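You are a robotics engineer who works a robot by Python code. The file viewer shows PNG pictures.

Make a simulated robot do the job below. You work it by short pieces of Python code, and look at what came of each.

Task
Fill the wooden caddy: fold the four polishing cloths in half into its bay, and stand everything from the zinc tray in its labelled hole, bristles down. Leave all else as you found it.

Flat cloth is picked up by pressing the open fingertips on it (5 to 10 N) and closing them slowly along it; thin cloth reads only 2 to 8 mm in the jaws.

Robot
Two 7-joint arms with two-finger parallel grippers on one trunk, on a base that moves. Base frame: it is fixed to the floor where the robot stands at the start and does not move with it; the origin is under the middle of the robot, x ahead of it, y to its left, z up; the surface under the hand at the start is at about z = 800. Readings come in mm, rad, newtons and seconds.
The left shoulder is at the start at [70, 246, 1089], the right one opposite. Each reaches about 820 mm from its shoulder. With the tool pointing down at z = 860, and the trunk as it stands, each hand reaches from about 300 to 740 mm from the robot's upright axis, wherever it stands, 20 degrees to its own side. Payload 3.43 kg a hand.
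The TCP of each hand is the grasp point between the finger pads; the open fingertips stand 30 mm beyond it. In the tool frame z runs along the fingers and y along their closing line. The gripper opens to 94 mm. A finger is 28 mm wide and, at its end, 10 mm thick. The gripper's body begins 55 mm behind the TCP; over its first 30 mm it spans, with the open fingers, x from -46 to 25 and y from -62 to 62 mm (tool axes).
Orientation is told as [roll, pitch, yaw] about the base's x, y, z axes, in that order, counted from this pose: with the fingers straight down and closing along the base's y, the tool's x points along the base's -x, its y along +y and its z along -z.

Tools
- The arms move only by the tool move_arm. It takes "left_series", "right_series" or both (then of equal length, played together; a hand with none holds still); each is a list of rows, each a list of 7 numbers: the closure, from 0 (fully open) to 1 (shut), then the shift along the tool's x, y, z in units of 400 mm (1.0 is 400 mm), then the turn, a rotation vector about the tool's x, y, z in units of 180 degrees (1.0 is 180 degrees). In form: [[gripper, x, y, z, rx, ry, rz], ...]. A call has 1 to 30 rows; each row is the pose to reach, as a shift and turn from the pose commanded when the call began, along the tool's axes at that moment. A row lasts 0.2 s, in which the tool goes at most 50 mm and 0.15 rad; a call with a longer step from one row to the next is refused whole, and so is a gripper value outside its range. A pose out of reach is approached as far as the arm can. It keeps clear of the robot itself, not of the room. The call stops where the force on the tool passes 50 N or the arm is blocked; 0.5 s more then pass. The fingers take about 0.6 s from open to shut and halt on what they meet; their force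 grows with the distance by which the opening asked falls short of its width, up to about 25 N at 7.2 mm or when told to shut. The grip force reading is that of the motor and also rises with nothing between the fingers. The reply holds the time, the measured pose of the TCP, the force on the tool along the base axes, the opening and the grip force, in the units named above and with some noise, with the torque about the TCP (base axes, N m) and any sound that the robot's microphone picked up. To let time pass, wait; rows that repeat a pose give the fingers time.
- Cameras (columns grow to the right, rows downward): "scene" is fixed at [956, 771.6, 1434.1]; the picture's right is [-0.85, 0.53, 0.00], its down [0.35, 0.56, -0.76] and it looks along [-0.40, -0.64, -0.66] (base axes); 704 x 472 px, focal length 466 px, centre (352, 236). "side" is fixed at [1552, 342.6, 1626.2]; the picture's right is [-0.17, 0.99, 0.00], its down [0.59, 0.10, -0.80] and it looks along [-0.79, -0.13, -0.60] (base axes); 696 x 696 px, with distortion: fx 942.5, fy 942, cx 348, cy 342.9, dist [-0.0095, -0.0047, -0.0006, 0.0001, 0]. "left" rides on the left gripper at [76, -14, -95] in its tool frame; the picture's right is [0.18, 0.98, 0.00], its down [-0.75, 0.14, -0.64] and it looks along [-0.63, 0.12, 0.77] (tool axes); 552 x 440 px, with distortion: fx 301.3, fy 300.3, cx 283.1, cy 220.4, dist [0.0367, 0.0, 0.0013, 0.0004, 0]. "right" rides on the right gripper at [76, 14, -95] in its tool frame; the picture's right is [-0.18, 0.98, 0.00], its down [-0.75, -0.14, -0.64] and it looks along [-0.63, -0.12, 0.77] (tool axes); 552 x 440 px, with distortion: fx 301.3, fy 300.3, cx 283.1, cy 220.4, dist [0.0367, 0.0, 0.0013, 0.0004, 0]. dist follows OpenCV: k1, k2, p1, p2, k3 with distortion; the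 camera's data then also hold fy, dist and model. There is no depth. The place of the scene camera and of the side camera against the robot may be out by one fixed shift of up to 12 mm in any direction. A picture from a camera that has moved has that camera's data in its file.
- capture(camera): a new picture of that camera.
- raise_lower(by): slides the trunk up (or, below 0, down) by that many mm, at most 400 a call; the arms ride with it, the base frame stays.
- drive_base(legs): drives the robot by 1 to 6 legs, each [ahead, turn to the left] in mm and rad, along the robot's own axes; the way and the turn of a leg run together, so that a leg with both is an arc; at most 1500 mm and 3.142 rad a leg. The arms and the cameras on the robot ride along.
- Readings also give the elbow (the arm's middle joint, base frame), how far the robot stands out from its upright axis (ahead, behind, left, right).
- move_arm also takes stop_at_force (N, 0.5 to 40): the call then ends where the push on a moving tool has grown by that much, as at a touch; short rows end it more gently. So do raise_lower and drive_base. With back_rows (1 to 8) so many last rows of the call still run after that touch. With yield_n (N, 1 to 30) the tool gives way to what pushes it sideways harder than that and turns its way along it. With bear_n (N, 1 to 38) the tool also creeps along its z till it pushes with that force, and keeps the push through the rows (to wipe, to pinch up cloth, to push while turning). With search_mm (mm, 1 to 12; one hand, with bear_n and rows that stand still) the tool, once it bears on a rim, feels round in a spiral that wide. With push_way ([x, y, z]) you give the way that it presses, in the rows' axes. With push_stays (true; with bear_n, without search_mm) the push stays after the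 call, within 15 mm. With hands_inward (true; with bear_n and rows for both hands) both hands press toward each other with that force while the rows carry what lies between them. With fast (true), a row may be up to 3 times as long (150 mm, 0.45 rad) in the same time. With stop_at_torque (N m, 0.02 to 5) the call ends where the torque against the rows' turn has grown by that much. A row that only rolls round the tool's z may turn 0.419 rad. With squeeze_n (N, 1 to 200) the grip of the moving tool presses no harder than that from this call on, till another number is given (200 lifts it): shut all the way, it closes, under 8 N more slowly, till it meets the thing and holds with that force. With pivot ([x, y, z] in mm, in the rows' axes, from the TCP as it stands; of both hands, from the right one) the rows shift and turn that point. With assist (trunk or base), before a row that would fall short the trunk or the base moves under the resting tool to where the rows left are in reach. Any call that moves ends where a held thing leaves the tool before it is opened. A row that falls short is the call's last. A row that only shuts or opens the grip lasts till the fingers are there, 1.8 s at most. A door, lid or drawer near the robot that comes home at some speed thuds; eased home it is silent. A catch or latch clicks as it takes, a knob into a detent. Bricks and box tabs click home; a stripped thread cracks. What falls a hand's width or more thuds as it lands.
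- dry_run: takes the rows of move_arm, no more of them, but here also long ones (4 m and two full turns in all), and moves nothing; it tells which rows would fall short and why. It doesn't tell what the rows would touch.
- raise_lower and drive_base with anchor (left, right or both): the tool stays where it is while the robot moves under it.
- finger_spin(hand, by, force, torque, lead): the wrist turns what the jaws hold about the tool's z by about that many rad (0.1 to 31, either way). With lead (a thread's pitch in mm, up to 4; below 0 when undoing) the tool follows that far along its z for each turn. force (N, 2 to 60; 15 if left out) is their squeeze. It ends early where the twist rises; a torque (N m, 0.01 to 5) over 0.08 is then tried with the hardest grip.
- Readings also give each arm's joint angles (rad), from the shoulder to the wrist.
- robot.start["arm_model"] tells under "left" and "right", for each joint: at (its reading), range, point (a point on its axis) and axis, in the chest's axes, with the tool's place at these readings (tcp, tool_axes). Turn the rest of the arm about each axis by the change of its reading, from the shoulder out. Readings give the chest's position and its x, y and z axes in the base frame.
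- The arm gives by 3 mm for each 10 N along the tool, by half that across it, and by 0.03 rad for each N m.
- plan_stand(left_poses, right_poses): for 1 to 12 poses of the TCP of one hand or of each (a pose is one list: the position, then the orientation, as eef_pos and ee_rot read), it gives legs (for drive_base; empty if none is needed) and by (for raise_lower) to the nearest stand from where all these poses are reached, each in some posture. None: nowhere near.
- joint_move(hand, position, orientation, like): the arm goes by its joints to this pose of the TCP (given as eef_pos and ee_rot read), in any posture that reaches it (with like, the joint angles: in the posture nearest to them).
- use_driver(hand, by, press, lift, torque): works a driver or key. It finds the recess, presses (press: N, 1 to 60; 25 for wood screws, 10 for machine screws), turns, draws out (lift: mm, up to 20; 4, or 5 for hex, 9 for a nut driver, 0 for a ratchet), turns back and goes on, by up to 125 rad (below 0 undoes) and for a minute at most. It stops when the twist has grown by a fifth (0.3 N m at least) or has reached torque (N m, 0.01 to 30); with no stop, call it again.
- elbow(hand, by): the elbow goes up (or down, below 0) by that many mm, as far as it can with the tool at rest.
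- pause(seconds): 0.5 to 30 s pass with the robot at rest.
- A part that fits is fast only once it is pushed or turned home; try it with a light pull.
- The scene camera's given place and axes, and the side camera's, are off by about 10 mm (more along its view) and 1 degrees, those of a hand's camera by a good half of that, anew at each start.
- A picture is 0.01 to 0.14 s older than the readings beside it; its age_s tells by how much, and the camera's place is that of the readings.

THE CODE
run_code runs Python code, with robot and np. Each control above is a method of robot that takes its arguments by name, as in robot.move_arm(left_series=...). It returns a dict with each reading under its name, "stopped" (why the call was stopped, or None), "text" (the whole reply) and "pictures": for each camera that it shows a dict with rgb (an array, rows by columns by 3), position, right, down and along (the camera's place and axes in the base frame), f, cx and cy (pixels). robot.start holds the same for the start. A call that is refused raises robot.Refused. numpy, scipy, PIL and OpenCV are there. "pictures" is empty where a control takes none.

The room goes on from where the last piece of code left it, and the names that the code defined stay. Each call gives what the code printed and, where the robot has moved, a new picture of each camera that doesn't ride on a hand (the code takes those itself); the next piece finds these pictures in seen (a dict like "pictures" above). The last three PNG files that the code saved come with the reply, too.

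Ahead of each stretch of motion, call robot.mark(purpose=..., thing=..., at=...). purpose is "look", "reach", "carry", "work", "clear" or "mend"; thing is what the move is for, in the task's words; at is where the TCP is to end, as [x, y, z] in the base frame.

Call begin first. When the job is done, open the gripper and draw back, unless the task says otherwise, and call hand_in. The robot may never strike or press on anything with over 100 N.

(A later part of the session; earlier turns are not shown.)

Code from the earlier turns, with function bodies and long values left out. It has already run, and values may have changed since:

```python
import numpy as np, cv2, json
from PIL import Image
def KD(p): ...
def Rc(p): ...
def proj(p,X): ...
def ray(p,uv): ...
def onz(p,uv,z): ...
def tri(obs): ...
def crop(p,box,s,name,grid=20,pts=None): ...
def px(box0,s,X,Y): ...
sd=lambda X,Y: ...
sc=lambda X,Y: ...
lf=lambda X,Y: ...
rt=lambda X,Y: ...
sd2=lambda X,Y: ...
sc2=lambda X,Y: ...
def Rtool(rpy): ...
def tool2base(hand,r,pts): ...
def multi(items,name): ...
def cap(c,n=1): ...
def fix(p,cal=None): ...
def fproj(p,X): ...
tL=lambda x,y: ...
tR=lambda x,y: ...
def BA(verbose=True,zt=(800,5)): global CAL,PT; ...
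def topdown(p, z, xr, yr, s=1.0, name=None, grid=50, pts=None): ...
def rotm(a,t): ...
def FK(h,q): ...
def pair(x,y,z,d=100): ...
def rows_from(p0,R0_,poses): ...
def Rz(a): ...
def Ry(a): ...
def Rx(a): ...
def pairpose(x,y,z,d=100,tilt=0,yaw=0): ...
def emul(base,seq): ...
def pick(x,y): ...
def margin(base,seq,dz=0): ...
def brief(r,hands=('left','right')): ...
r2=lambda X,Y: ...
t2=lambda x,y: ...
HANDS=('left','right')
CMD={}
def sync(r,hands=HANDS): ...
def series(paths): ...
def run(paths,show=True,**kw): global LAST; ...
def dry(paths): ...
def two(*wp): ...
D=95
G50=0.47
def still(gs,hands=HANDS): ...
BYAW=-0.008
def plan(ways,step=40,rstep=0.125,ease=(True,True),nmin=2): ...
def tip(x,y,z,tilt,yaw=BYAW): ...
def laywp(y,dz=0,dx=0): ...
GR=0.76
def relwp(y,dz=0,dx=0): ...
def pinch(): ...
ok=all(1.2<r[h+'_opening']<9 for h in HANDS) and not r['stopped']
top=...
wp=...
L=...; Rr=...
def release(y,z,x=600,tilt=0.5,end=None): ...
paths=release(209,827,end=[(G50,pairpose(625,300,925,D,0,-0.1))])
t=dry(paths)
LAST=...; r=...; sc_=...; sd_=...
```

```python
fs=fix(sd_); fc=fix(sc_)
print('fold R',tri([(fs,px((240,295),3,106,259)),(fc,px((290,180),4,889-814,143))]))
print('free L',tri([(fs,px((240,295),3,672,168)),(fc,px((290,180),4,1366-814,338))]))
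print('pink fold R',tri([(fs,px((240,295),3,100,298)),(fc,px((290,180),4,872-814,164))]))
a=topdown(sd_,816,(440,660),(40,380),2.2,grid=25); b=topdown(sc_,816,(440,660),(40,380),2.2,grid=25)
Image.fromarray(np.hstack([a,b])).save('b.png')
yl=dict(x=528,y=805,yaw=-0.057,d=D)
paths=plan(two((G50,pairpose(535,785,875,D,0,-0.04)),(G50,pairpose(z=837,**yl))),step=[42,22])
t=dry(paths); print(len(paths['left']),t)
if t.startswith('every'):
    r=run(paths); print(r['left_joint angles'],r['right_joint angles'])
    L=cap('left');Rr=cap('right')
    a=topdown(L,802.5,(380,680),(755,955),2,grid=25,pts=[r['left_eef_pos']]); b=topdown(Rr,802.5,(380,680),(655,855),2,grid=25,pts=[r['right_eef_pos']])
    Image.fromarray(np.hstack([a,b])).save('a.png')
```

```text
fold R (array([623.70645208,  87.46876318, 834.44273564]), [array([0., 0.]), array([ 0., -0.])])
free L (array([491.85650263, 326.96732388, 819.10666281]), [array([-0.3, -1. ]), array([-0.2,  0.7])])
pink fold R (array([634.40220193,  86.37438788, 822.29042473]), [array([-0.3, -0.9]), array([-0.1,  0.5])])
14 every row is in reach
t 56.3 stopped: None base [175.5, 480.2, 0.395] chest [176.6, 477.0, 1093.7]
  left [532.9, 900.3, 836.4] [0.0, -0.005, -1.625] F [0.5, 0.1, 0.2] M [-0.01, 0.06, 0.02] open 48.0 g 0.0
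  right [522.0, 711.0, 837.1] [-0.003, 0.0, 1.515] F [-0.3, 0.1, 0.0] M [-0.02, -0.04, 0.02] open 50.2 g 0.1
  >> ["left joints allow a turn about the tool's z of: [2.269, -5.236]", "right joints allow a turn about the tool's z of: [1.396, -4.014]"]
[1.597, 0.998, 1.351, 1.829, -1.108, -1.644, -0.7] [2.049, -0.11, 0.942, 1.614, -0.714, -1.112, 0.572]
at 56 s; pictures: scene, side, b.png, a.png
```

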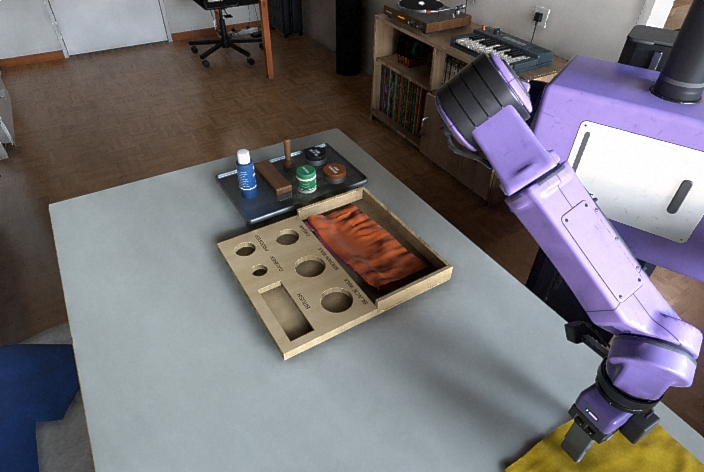

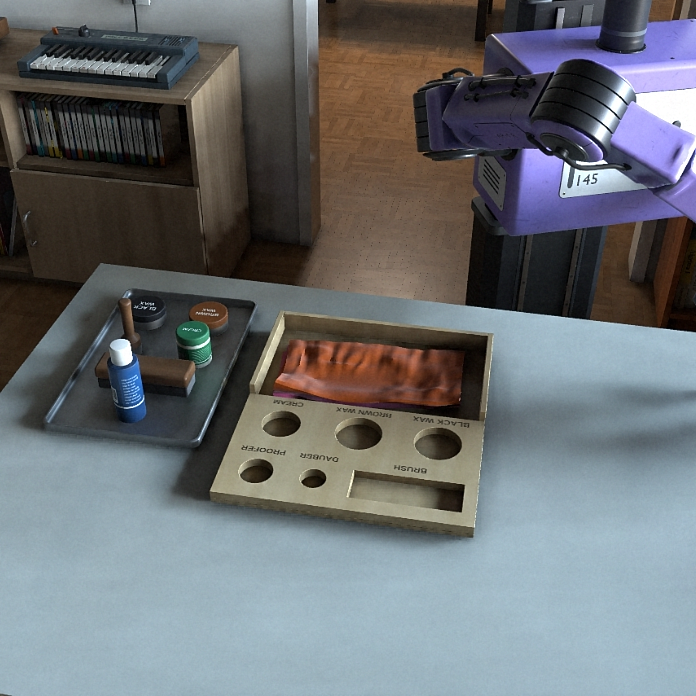

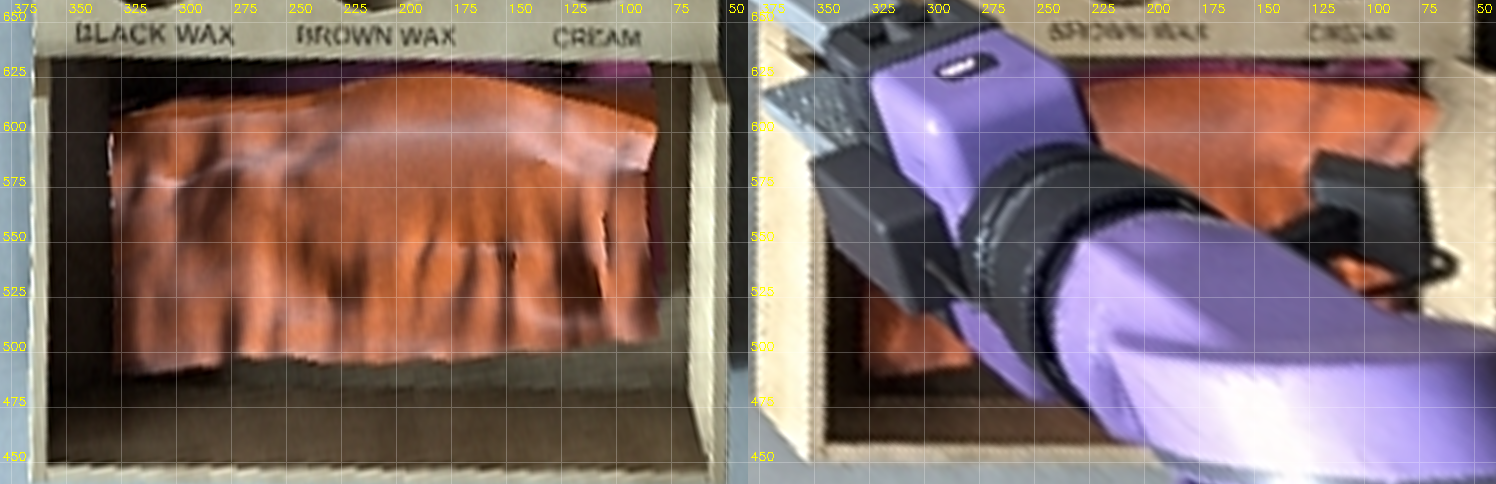

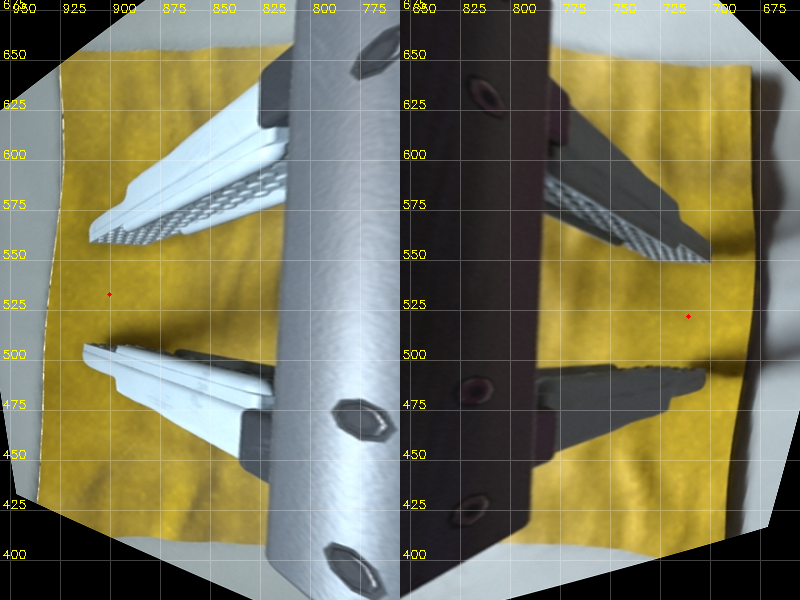

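```python
robot.mark(purpose='reach',thing='yellow polishing cloth',at=[533,900,831])
r=pinch()
ok=all(1.2<r[h+'_opening']<9 for h in HANDS) and not r['stopped']
L=cap('left');Rr=cap('right'); top=np.hstack([L['rgb'],Rr['rgb']])
if ok:
    for h in HANDS: CMD[h]=(1,CMD[h][1]-[0,0,2.2],CMD[h][2])
    robot.mark(purpose='work',thing='yellow polishing cloth',at=[530,860,992])
    paths=plan(two((1,pairpose(528,805,900,D,0,-0.057)),(1,pairpose(529,797,960,D,0,-0.03)),(1,pairpose(545,755,994,D,0,0.08))),step=30)
    t=dry(paths); print(t)
    r=run(paths)
    L=cap('left');Rr=cap('right'); top=np.vstack([top,np.hstack([L['rgb'],Rr['rgb']])])
    if all(1.2<r[h+'_opening']<9 for h in HANDS) and not r['stopped']:
        robot.mark(purpose='carry',thing='yellow polishing cloth',at=[608,304,868])
        r=robot.drive_base(legs=[[0,-0.6]]); LAST=r; sync(r); brief(r)
Image.fromarray(top).save('a.png')
sc_=cap('scene',2); sd_=cap('side',2)
multi([(sd_,(240,325,370,415),7,None),(sc_,(290,195,380,285),7,None)],'b.png')
```

```text
t 65.5 stopped: None base [175.5, 480.2, 0.395] chest [175.6, 476.3, 1093.8]
  left [532.5, 899.9, 831.3] [0.007, 0.004, -1.627] F [-0.4, 0.6, 7.1] M [0.03, -0.04, 0.05] open 2.5 g 21.8
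  right [521.1, 710.7, 832.1] [0.002, -0.002, 1.511] F [-1.2, 0.8, 6.7] M [-0.02, 0.0, -0.01] open 6.2 g 3.1
  >> ["left joints allow a turn about the tool's z of: [2.269, -3.84]", "right joints allow a turn about the tool's z of: [1.222, -4.014]"]
every row is in reach
t 67.8 stopped: None base [175.5, 480.2, 0.395] chest [176.8, 477.2, 1093.8]
  left [539.2, 851.1, 992.6] [-0.007, 0.0, -1.492] F [0.0, -0.8, 0.2] M [0.08, 0.0, -0.02] open 2.5 g 22.4
  right [553.6, 661.0, 993.2] [-0.005, 0.002, 1.649] F [-0.1, 0.2, -0.6] M [0.0, 0.01, -0.02] open 2.2 g 24.3
  >> ["left joints allow a turn about the tool's z of: [3.316, -4.712]", "right joints allow a turn about the tool's z of: [2.967, -4.363]"]
t 70.5 stopped: None base [176.5, 477.1, -0.185] chest [176.9, 477.7, 1093.8]
  left [685.9, 587.4, 992.7] [-0.007, -0.002, -2.08] F [-0.1, 0.2, 0.3] M [-0.05, 0.01, 0.04] open 2.5 g 21.9
  right [592.4, 421.5, 992.2] [-0.002, 0.0, 1.065] F [-0.3, -0.1, -0.7] M [0.06, -0.05, 0.02] open 2.2 g 25.1
at 71 s; pictures: scene, side, a.png, b.png
```

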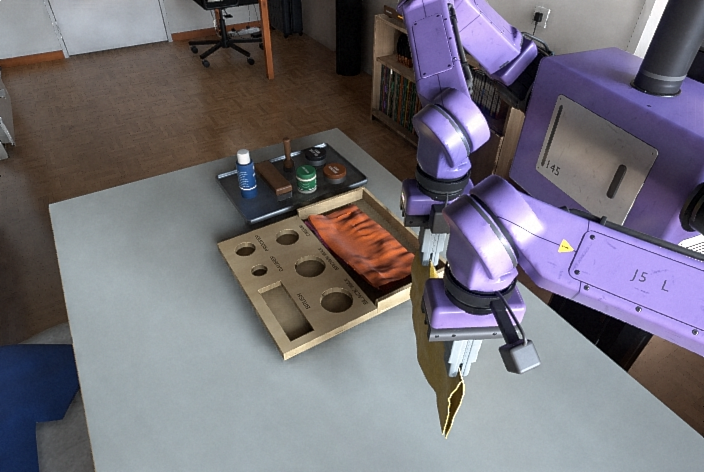

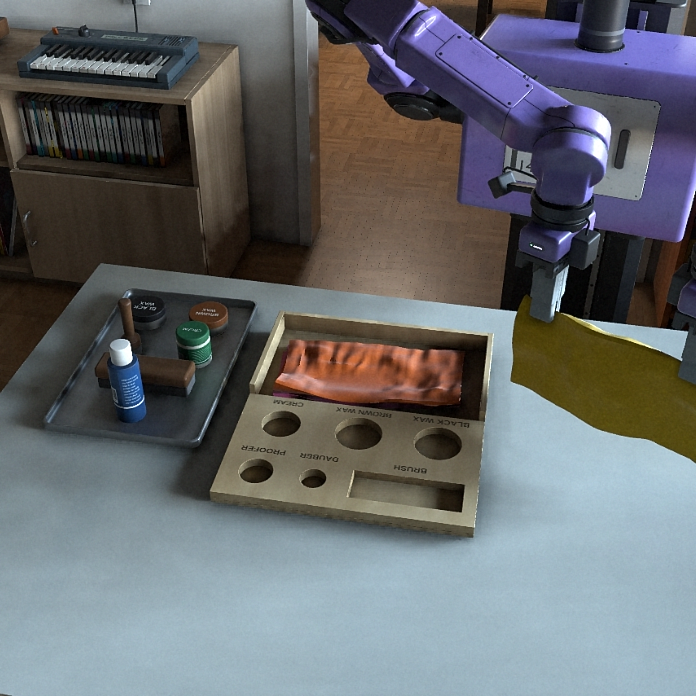

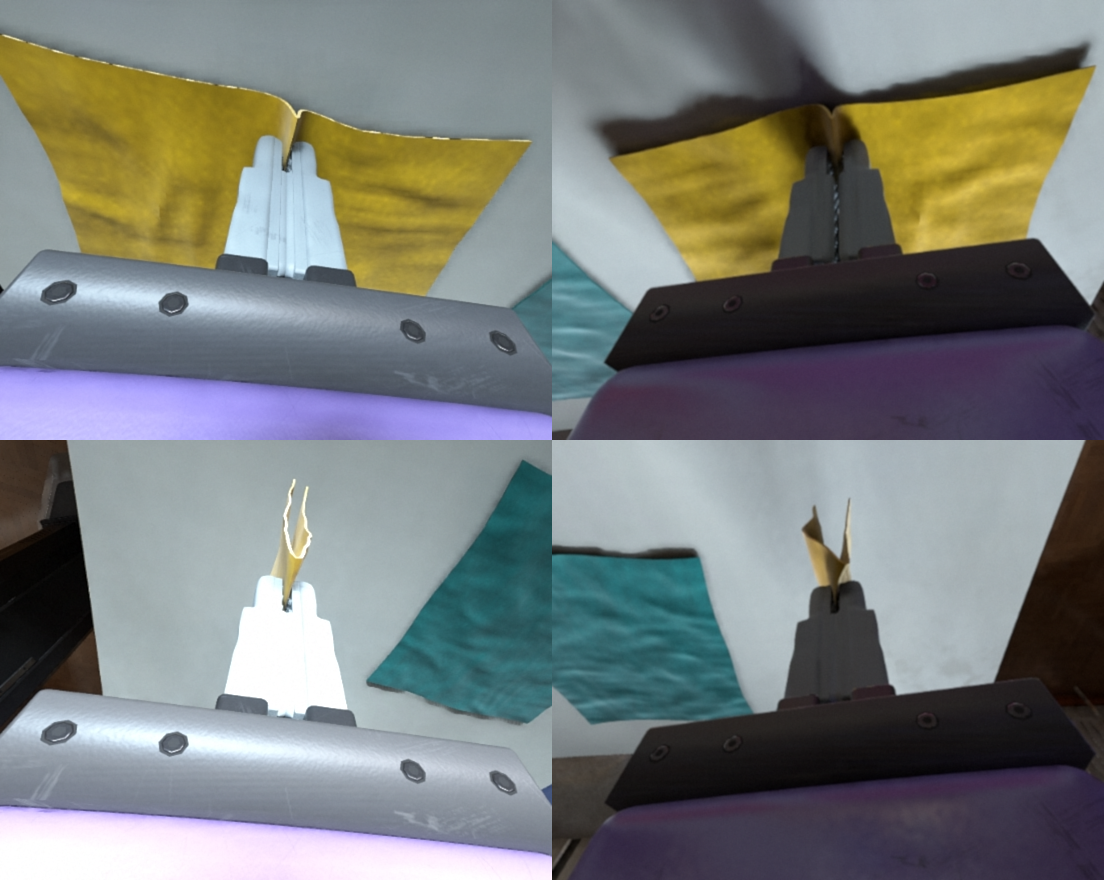

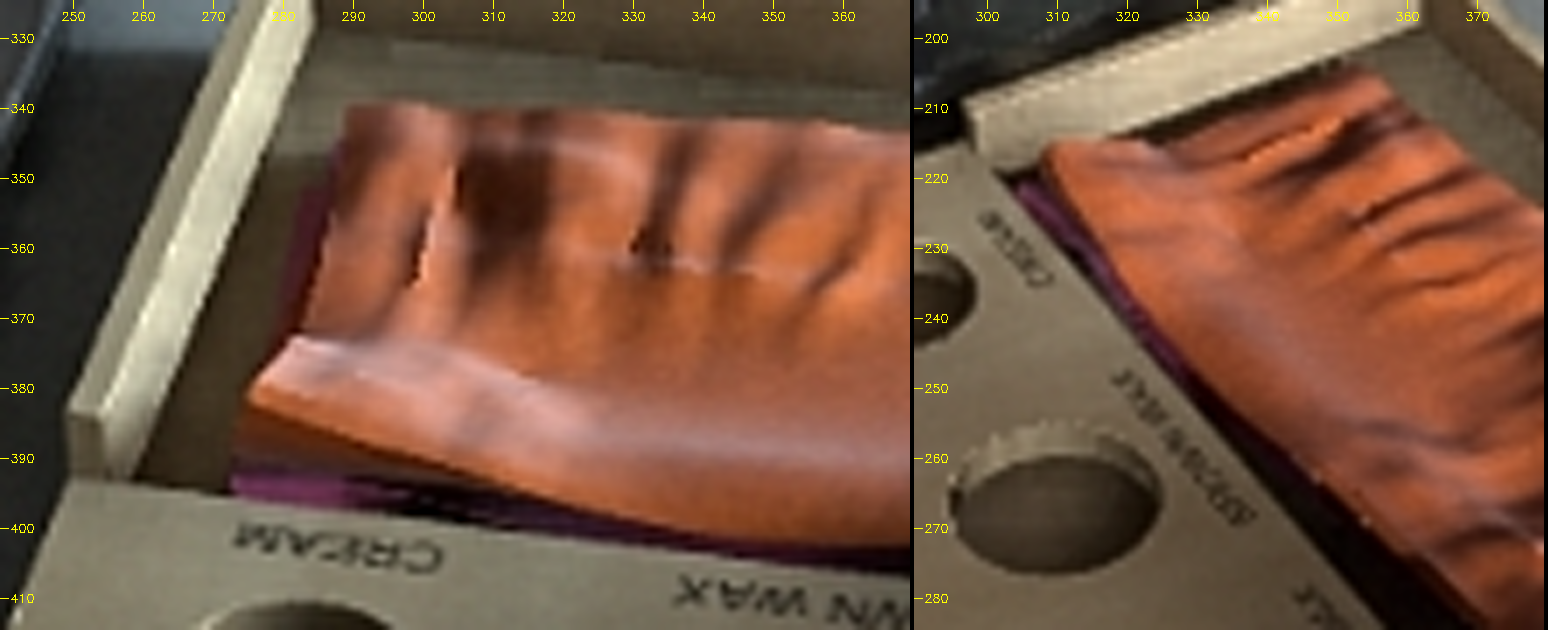

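```python
def laywp2(y,xe,ze,zs):
    # ends with the fingertips at (xe, ze); zs is the height under the free edge
    return [(1,tip(483,y,zs+130,0.0)),(1,tip(486,y,zs+111,0.06)),(1,tip(510,y,zs+97,0.18)),(1,tip(541,y,(zs+97)*0.63+ze*0.37,0.35)),(1,tip(568,y,(zs+97)*0.27+ze*0.73,0.5)),(1,tip(xe,y,ze,0.6))]
wp=[(1,pairpose(545,350,996,D,0,-0.22)),(1,pairpose(492,228,992,D,0,-0.02))]+laywp2(209,590,845,815)
paths=plan(two(*wp),step=[36,32,13,13,16,18,18,15])
t=dry(paths); print(len(paths['left']),t)
if t.startswith('every'):
    r=run(paths); print(r['left_joint angles'])
    L=cap('left');Rr=cap('right'); Image.fromarray(np.hstack([L['rgb'],Rr['rgb']])).save('a.png')
for d,a in [(110,0.55),(120,0.55),(120,0.5),(130,0.5),(130,0.55),(140,0.55)]:
    h0=-0.19; ch=d*np.sin(a/2)/(a/2); b=(177+ch*np.cos(h0+a/2),477+ch*np.sin(h0+a/2),h0+a)
    print(d,a,np.round(b,2),round(margin(b,pick(828,797))))
```

```text
24 every row is in reach
t 76.6 stopped: None base [176.5, 477.1, -0.185] chest [177.1, 476.5, 1094.6]
  left [607.7, 303.2, 869.5] [-0.6, -0.002, -1.58] F [-0.2, 0.4, 0.0] M [-0.07, -0.07, 0.08] open 2.5 g 21.5
  right [606.0, 113.0, 869.4] [0.6, 0.0, 1.562] F [-1.2, 0.4, -0.6] M [-0.04, -0.13, 0.02] open 2.2 g 25.1
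  >> ["left joints allow a turn about the tool's z of: [3.84, -3.142]", "right joints allow a turn about the tool's z of: [4.363, -3.142]"]
[1.583, -0.112, 1.295, 0.894, -0.188, -1.981, 0.195]
110 0.55 [2.8523e+02 4.8622e+02 3.6000e-01] 36
120 0.55 [2.9507e+02 4.8706e+02 3.6000e-01] 45
120 0.5 [2.9554e+02 4.8412e+02 3.1000e-01] 43
130 0.5 [3.0542e+02 4.8471e+02 3.1000e-01] 50
130 0.55 [3.049e+02 4.879e+02 3.600e-01] 55
140 0.55 [3.1474e+02 4.8874e+02 3.6000e-01] 65
at 77 s; pictures: scene, side, a.png
```

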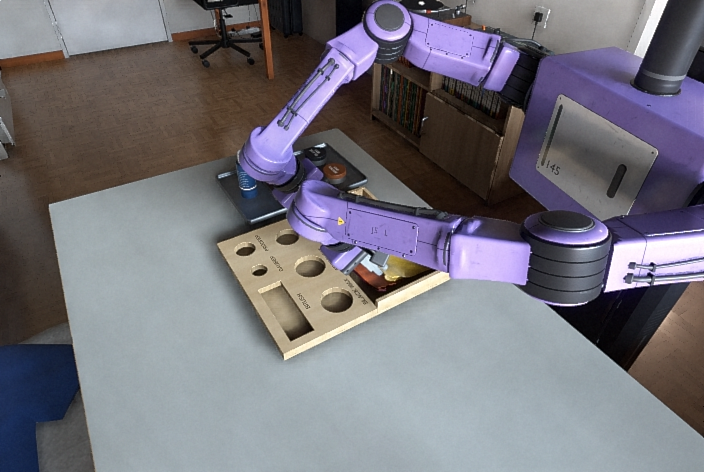

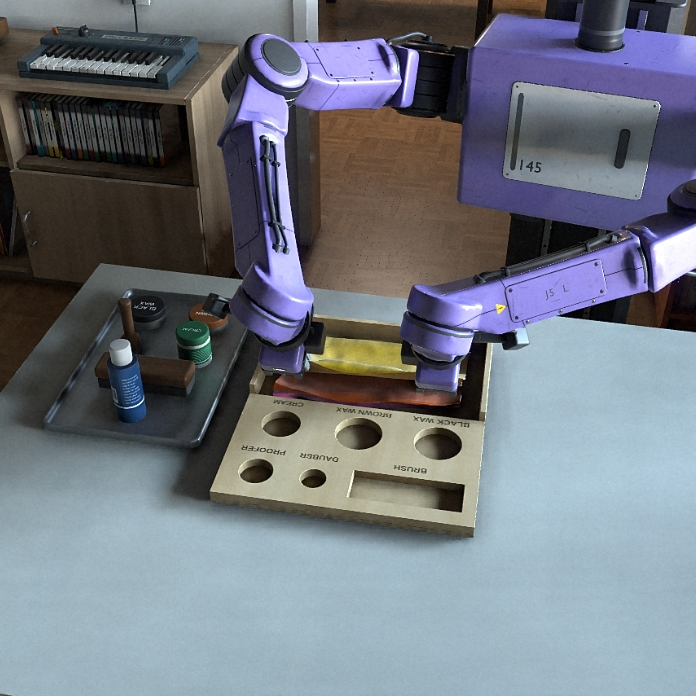

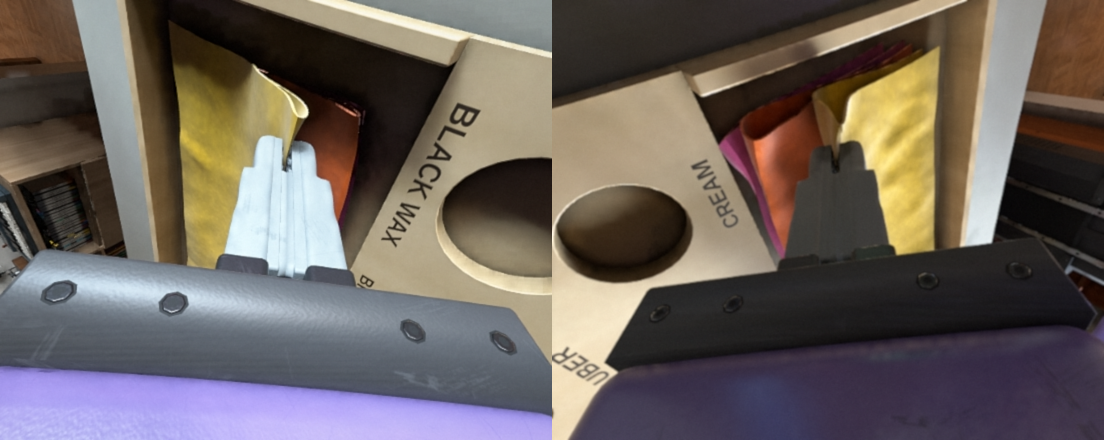

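```python
paths=release(209,845,x=591,tilt=0.6,end=[(G50,pairpose(660,300,935,D,0,-0.2))])
t=dry(paths); print(len(paths['left']),t)
if t.startswith('every'):
    robot.mark(purpose='clear',thing='yellow polishing cloth',at=[679,393,935])
    r=run(paths)
    robot.mark(purpose='reach',thing='teal polishing cloth',at=[834,892,831])
    r=robot.drive_base(legs=[[115,0.55]]); LAST=r; sync(r); brief(r)
    sc_=cap('scene',2); sd_=cap('side',2)
    multi([(sd_,(240,295,510,430),3,None),(sc_,(290,180,460,320),4,None)],'b.png')
```

```text
11 every row is in reach
t 80.0 stopped: None base [176.5, 477.1, -0.185] chest [176.8, 476.6, 1094.3]
  left [679.0, 392.9, 935.0] [-0.002, 0.002, -1.772] F [-0.1, 0.3, -0.1] M [-0.04, -0.02, 0.02] open 50.5 g 0.1
  right [640.9, 206.0, 935.0] [-0.004, 0.002, 1.367] F [0.2, 0.0, 0.0] M [0.01, 0.03, -0.02] open 50.5 g 0.0
  >> ["left joints allow a turn about the tool's z of: [3.665, -3.665]", "right joints allow a turn about the tool's z of: [4.363, -3.491]"]
t 82.6 stopped: None base [291.1, 485.3, 0.369] chest [288.9, 486.5, 1094.3]
  left [759.5, 681.3, 934.9] [-0.002, 0.002, -1.213] F [-0.1, 0.6, -0.4] M [-0.07, 0.0, 0.01] open 50.5 g 0.1
  right [825.9, 502.7, 935.0] [0.003, -0.003, 1.934] F [0.1, -0.2, -0.4] M [0.04, 0.02, 0.0] open 50.5 g 0.0
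at 83 s; pictures: scene, side, b.png
```

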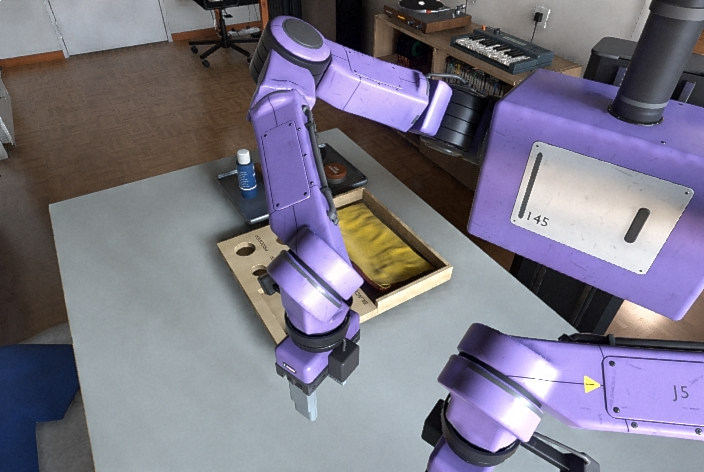

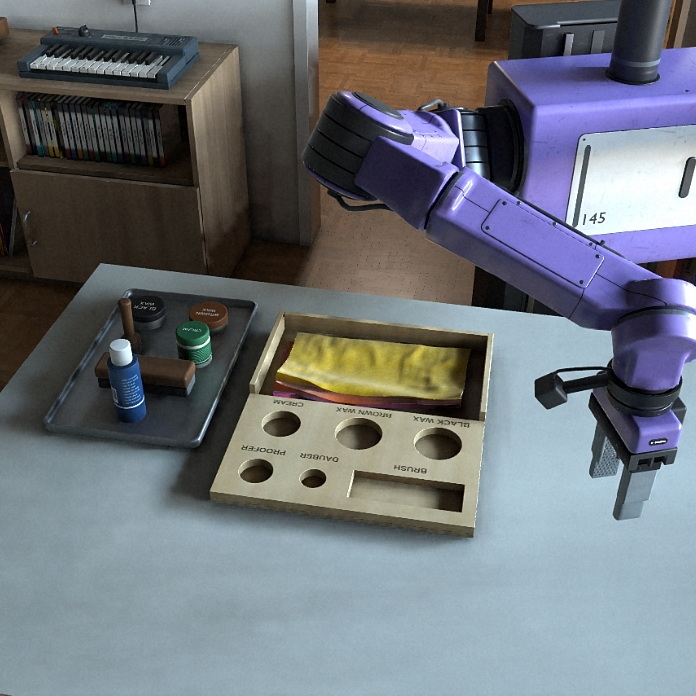

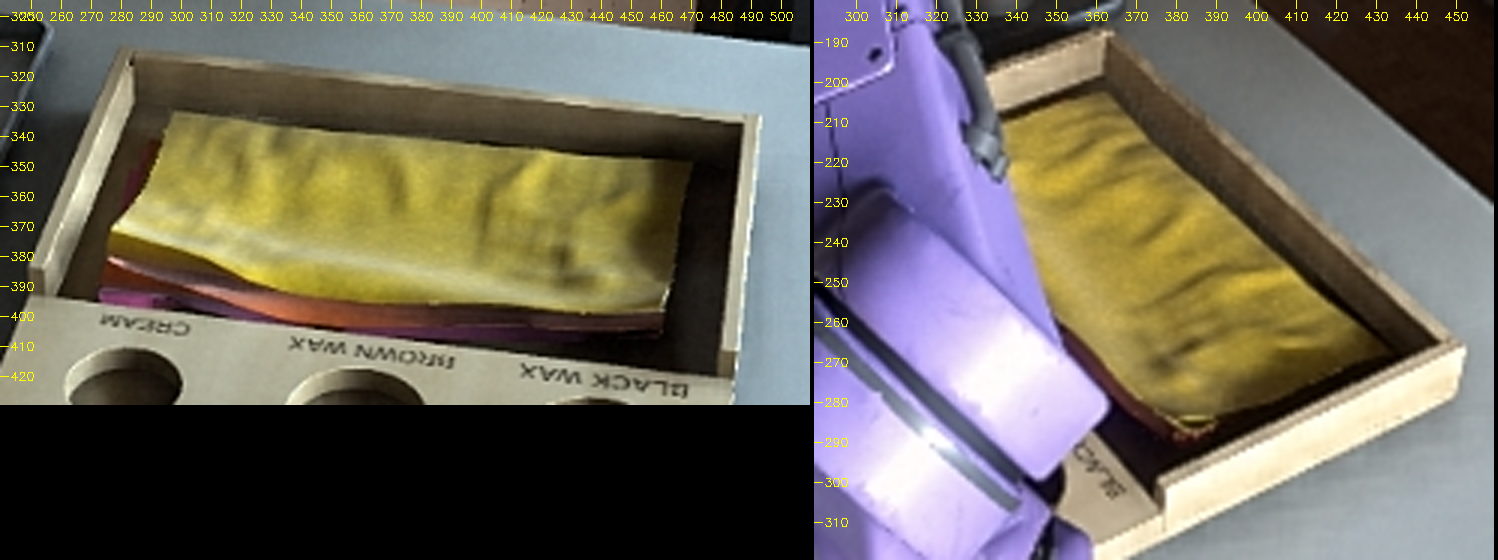

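```python
tl=dict(x=828,y=797,yaw=-0.06,d=D)
paths=plan(two((G50,pairpose(826,780,875,D,0,-0.04)),(G50,pairpose(z=837,**tl))),step=[42,22])
t=dry(paths); print(len(paths['left']),t)
if t.startswith('every'):
    r=run(paths); print(r['left_joint angles'],r['right_joint angles'])
    L=cap('left');Rr=cap('right')
    a=topdown(L,802.5,(680,980),(745,945),2,grid=25,pts=[r['left_eef_pos']]); b=topdown(Rr,802.5,(680,980),(645,845),2,grid=25,pts=[r['right_eef_pos']])
    Image.fromarray(np.hstack([a,b])).save('a.png')
    sc_=cap('scene',2); sd_=cap('side',2)
    multi([(sd_,(240,295,510,430),3,None),(sc_,(290,180,460,320),4,None)],'b.png')
```

```text
10 every row is in reach
t 85.1 stopped: None base [291.1, 485.3, 0.369] chest [289.0, 487.1, 1094.4]
  left [833.7, 891.8, 836.9] [0.0, 0.004, -1.632] F [0.0, 0.5, 0.7] M [-0.07, 0.01, 0.02] open 50.5 g 0.1
  right [822.2, 702.7, 836.8] [0.0, -0.003, 1.515] F [0.0, -0.3, 0.1] M [0.05, 0.0, 0.01] open 50.5 g 0.0
  >> ["left joints allow a turn about the tool's z of: [2.094, -4.538]", "right joints allow a turn about the tool's z of: [3.316, -3.316]"]
[1.557, 0.337, 1.346, 0.864, -0.932, -1.662, -0.988] [1.822, -0.026, 0.901, 1.061, -0.592, -1.354, 0.108]
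at 85 s; pictures: scene, side, a.png, b.png
```

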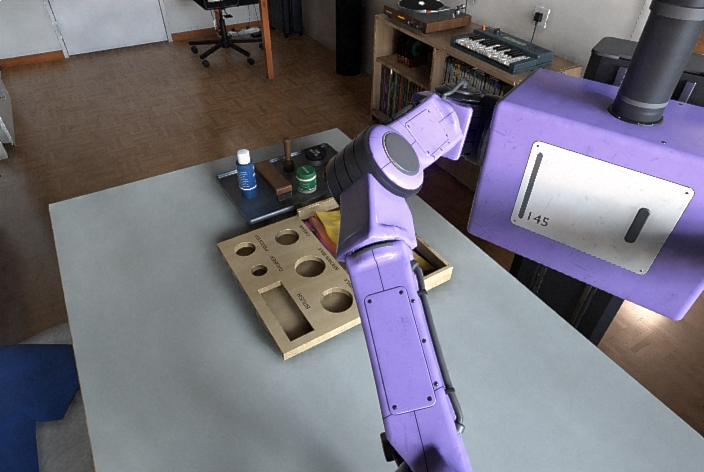

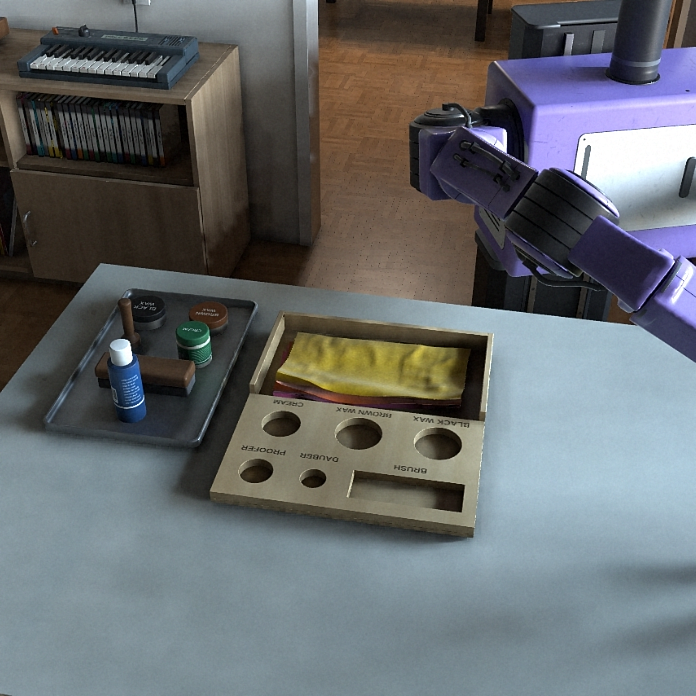

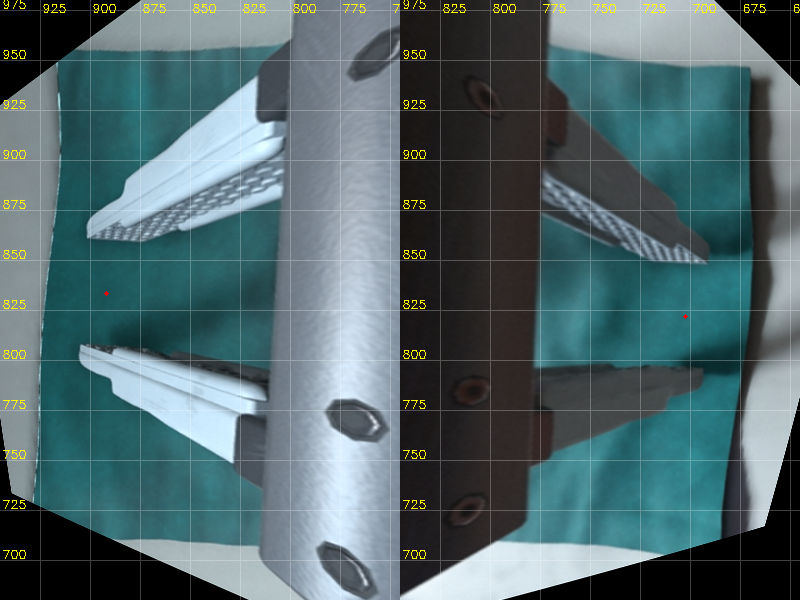

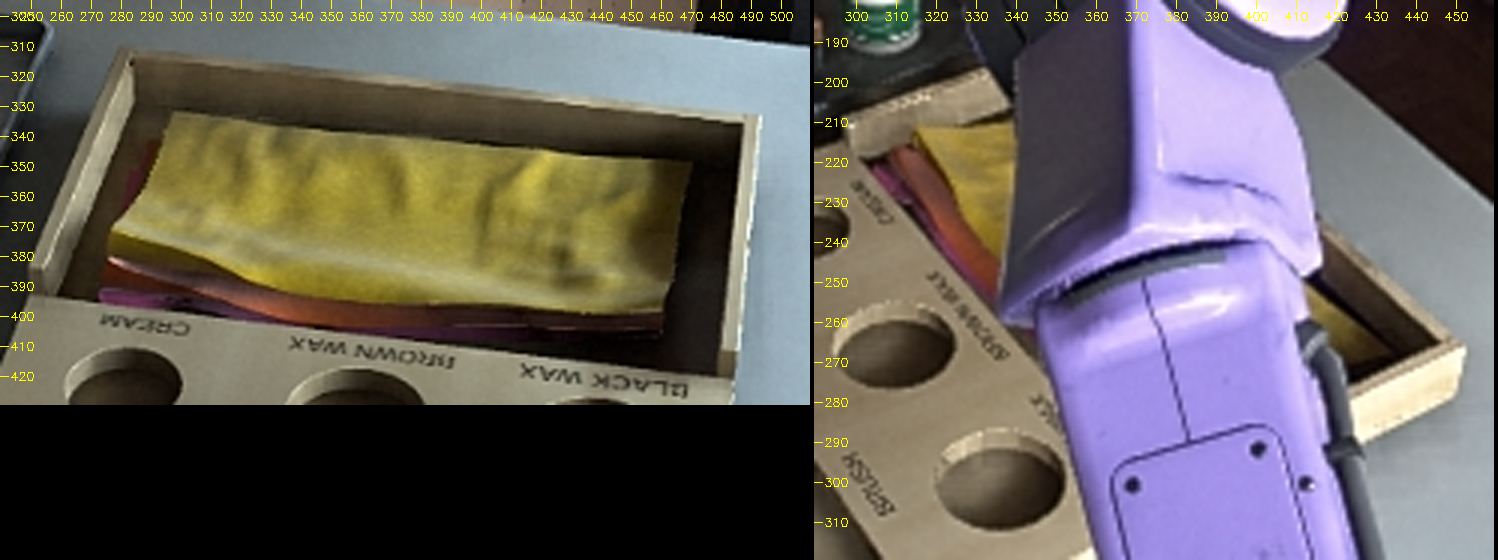

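```python
fs=fix(sd_); fc=fix(sc_)
print('yellow fold R',tri([(fs,px((240,295),3,108,231)),(fc,px((290,180),4,914-814,129))]))
print('orange fold R',tri([(fs,px((240,295),3,104,262)),(fc,px((290,180),4,888-814,151))]))
print('yellow free L',tri([(fs,px((240,295),3,693,162)),(fc,px((290,180),4,1388-814,354))]))
seq=[w[1] for w in laywp2(209,590,852,818)]
for d,a in [(-115,-0.55),(-100,-0.6),(-95,-0.6),(-90,-0.65)]:
    h0=0.369; ch=d*np.sin(a/2)/(a/2); b=(289+ch*np.cos(h0+a/2),487+ch*np.sin(h0+a/2),h0+a)
    print(d,a,np.round(b,2).tolist(),round(margin(b,seq)))
robot.mark(purpose='reach',thing='teal polishing cloth',at=[834,892,831])
r=pinch()
ok=all(1.2<r[h+'_opening']<9 for h in HANDS) and not r['stopped']
L=cap('left');Rr=cap('right'); top=np.hstack([L['rgb'],Rr['rgb']])
if ok:
    for h in HANDS: CMD[h]=(1,CMD[h][1]-[0,0,2.2],CMD[h][2])
    robot.mark(purpose='work',thing='teal polishing cloth',at=[780,860,1000])
    paths=plan(two((1,pairpose(827,797,900,D,0,-0.06)),(1,pairpose(820,791,962,D,0,-0.03)),(1,pairpose(785,755,1002,D,0,0.08))),step=30)
    t=dry(paths); print(t)
    r=run(paths)
    L=cap('left');Rr=cap('right'); top=np.vstack([top,np.hstack([L['rgb'],Rr['rgb']])])
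    if all(1.2<r[h+'_opening']<9 for h in HANDS) and not r['stopped']:
        robot.mark(purpose='carry',thing='teal polishing cloth',at=[608,304,878])
        r=robot.drive_base(legs=[[-100,-0.6]]); LAST=r; sync(r); brief(r)
Image.fromarray(top).save('a.png')
```

```text
yellow fold R (array([606.73644011,  84.58133728, 835.75630639]), [array([0.1, 0.4]), array([ 0.1, -0.3])])
orange fold R (array([623.77794995,  86.92508874, 830.69831108]), [array([0.4, 1.2]), array([ 0.2, -0.8])])
yellow free L (array([485.56968334, 337.28249296, 816.65483858]), [array([0.2, 0.5]), array([ 0.1, -0.4])])
-115 -0.55 [175.95, 476.34, -0.18] 36
-100 -0.6 [190.73, 480.21, -0.23] 49
-95 -0.6 [195.64, 480.55, -0.23] 45
-90 -0.65 [200.66, 483.11, -0.28] 52
t 93.9 stopped: None base [291.1, 485.3, 0.369] chest [287.4, 486.1, 1094.5]
  left [832.9, 892.0, 831.2] [0.002, 0.0, -1.632] F [-0.2, -0.8, 7.7] M [0.06, 0.13, 0.04] open 2.5 g 19.6
  right [821.5, 702.6, 831.9] [-0.007, 0.0, 1.508] F [1.6, 0.4, 7.2] M [-0.03, 0.05, 0.01] open 2.5 g 19.6
  >> ["left joints allow a turn about the tool's z of: [2.094, -4.363]", "right joints allow a turn about the tool's z of: [3.316, -3.316]"]
every row is in reach
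t 96.3 stopped: None base [291.1, 485.3, 0.369] chest [289.0, 487.2, 1094.4]
  left [778.3, 849.8, 1000.2] [-0.002, 0.002, -1.491] F [0.5, 0.0, -0.2] M [-0.05, 0.06, -0.01] open 2.5 g 19.9
  right [795.0, 660.4, 1001.0] [0.011, -0.003, 1.651] F [0.4, 0.4, -0.9] M [0.0, 0.06, -0.03] open 2.5 g 19.2
  >> ["left joints allow a turn about the tool's z of: [3.142, -4.363]", "right joints allow a turn about the tool's z of: [3.142, -4.014]"]
t 99.1 stopped: None base [190.1, 479.8, -0.227] chest [191.8, 480.6, 1094.4]
  left [800.1, 503.6, 999.5] [0.0, 0.0, -2.089] F [-0.2, -0.5, 0.4] M [-0.01, 0.0, 0.05] open 2.5 g 20.1
  right [706.8, 338.0, 999.9] [0.011, -0.002, 1.052] F [0.4, 0.3, -0.3] M [0.04, 0.01, 0.02] open 2.5 g 18.9
at 99 s; pictures: scene, side, a.png
```

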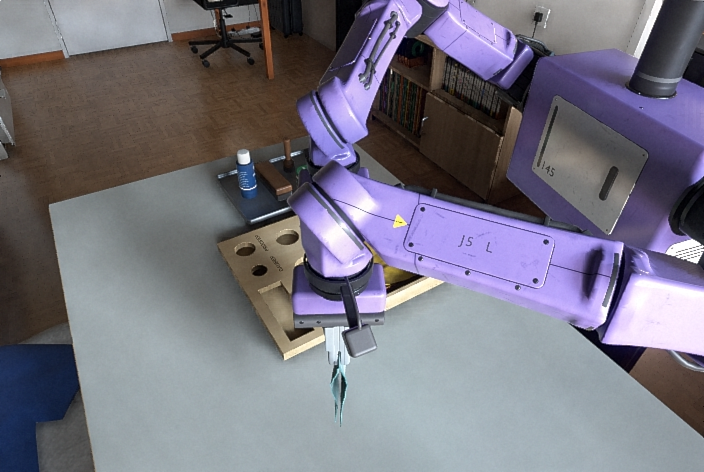

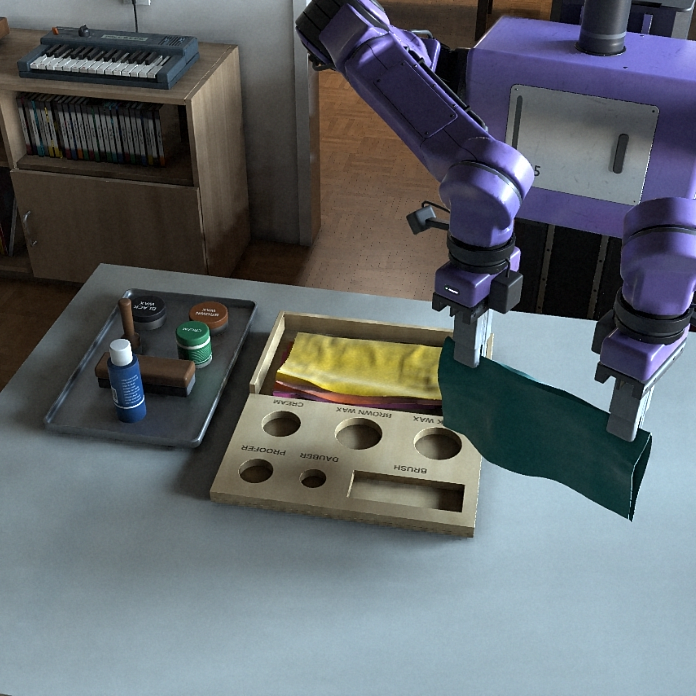

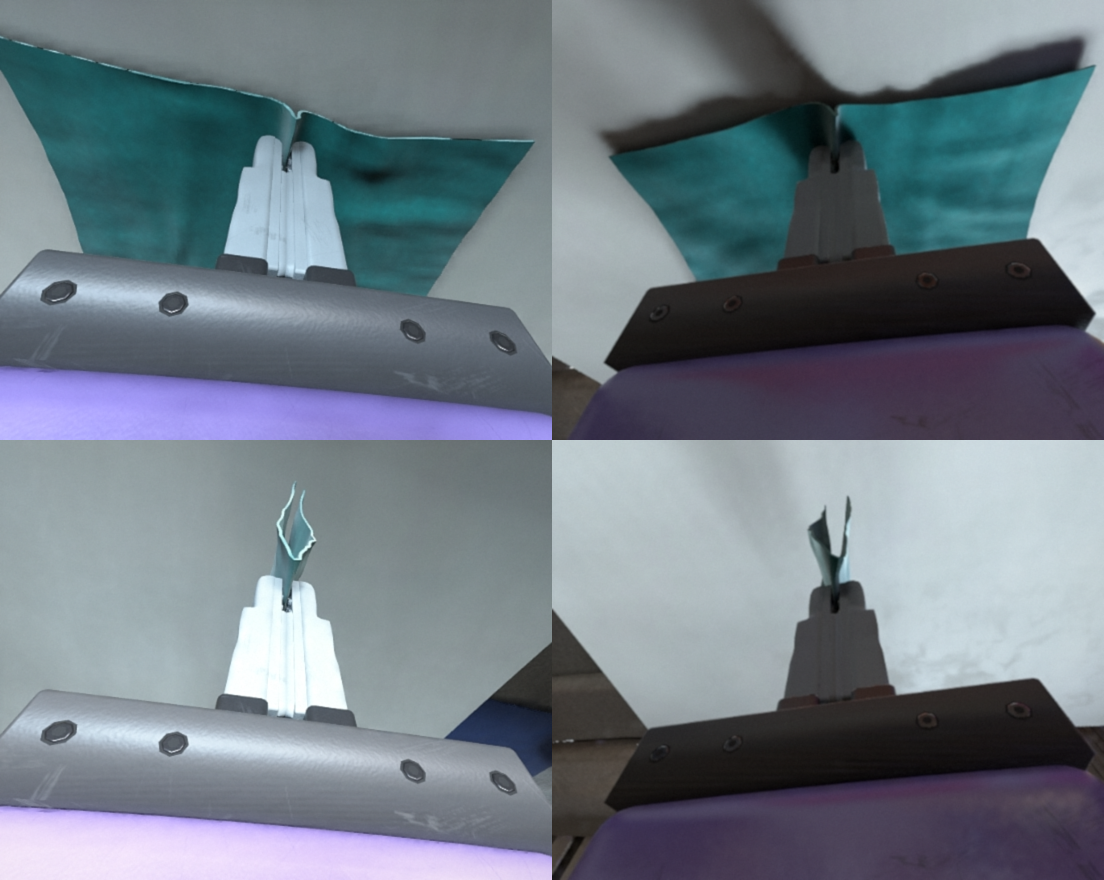

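```python
wp=[(1,pairpose(630,330,1002,D,0,-0.27)),(1,pairpose(525,245,1000,D,0,-0.06)),(1,pairpose(490,212,992,D,0,BYAW))]+laywp2(208,589,849,818)
paths=plan(two(*wp),step=[34,32,18,11,13,16,18,18,15])
t=dry(paths); print(len(paths['left']),t)
if t.startswith('every'):
    r=run(paths); print(r['left_joint angles'],r['right_joint angles'])
    L=cap('left');Rr=cap('right'); Image.fromarray(np.hstack([L['rgb'],Rr['rgb']])).save('a.png')
```

```text
27 every row is in reach
t 106.0 stopped: None base [190.1, 479.8, -0.227] chest [191.1, 479.4, 1094.4]
  left [606.7, 302.2, 873.8] [-0.602, 0.002, -1.583] F [0.1, 0.0, -0.1] M [-0.12, -0.02, 0.09] open 2.5 g 19.2
  right [604.6, 111.9, 873.4] [0.597, 0.002, 1.559] F [-1.0, 0.7, -0.2] M [0.01, -0.13, 0.0] open 2.5 g 19.3
  >> ["left joints allow a turn about the tool's z of: [4.014, -3.316]", "right joints allow a turn about the tool's z of: [4.363, -3.142]"]
[1.656, -0.035, 1.218, 1.045, -0.154, -1.861, 0.182] [1.958, 0.539, 0.752, 1.356, -0.194, -2.04, -0.59]
at 106 s; pictures: scene, side, a.png
```

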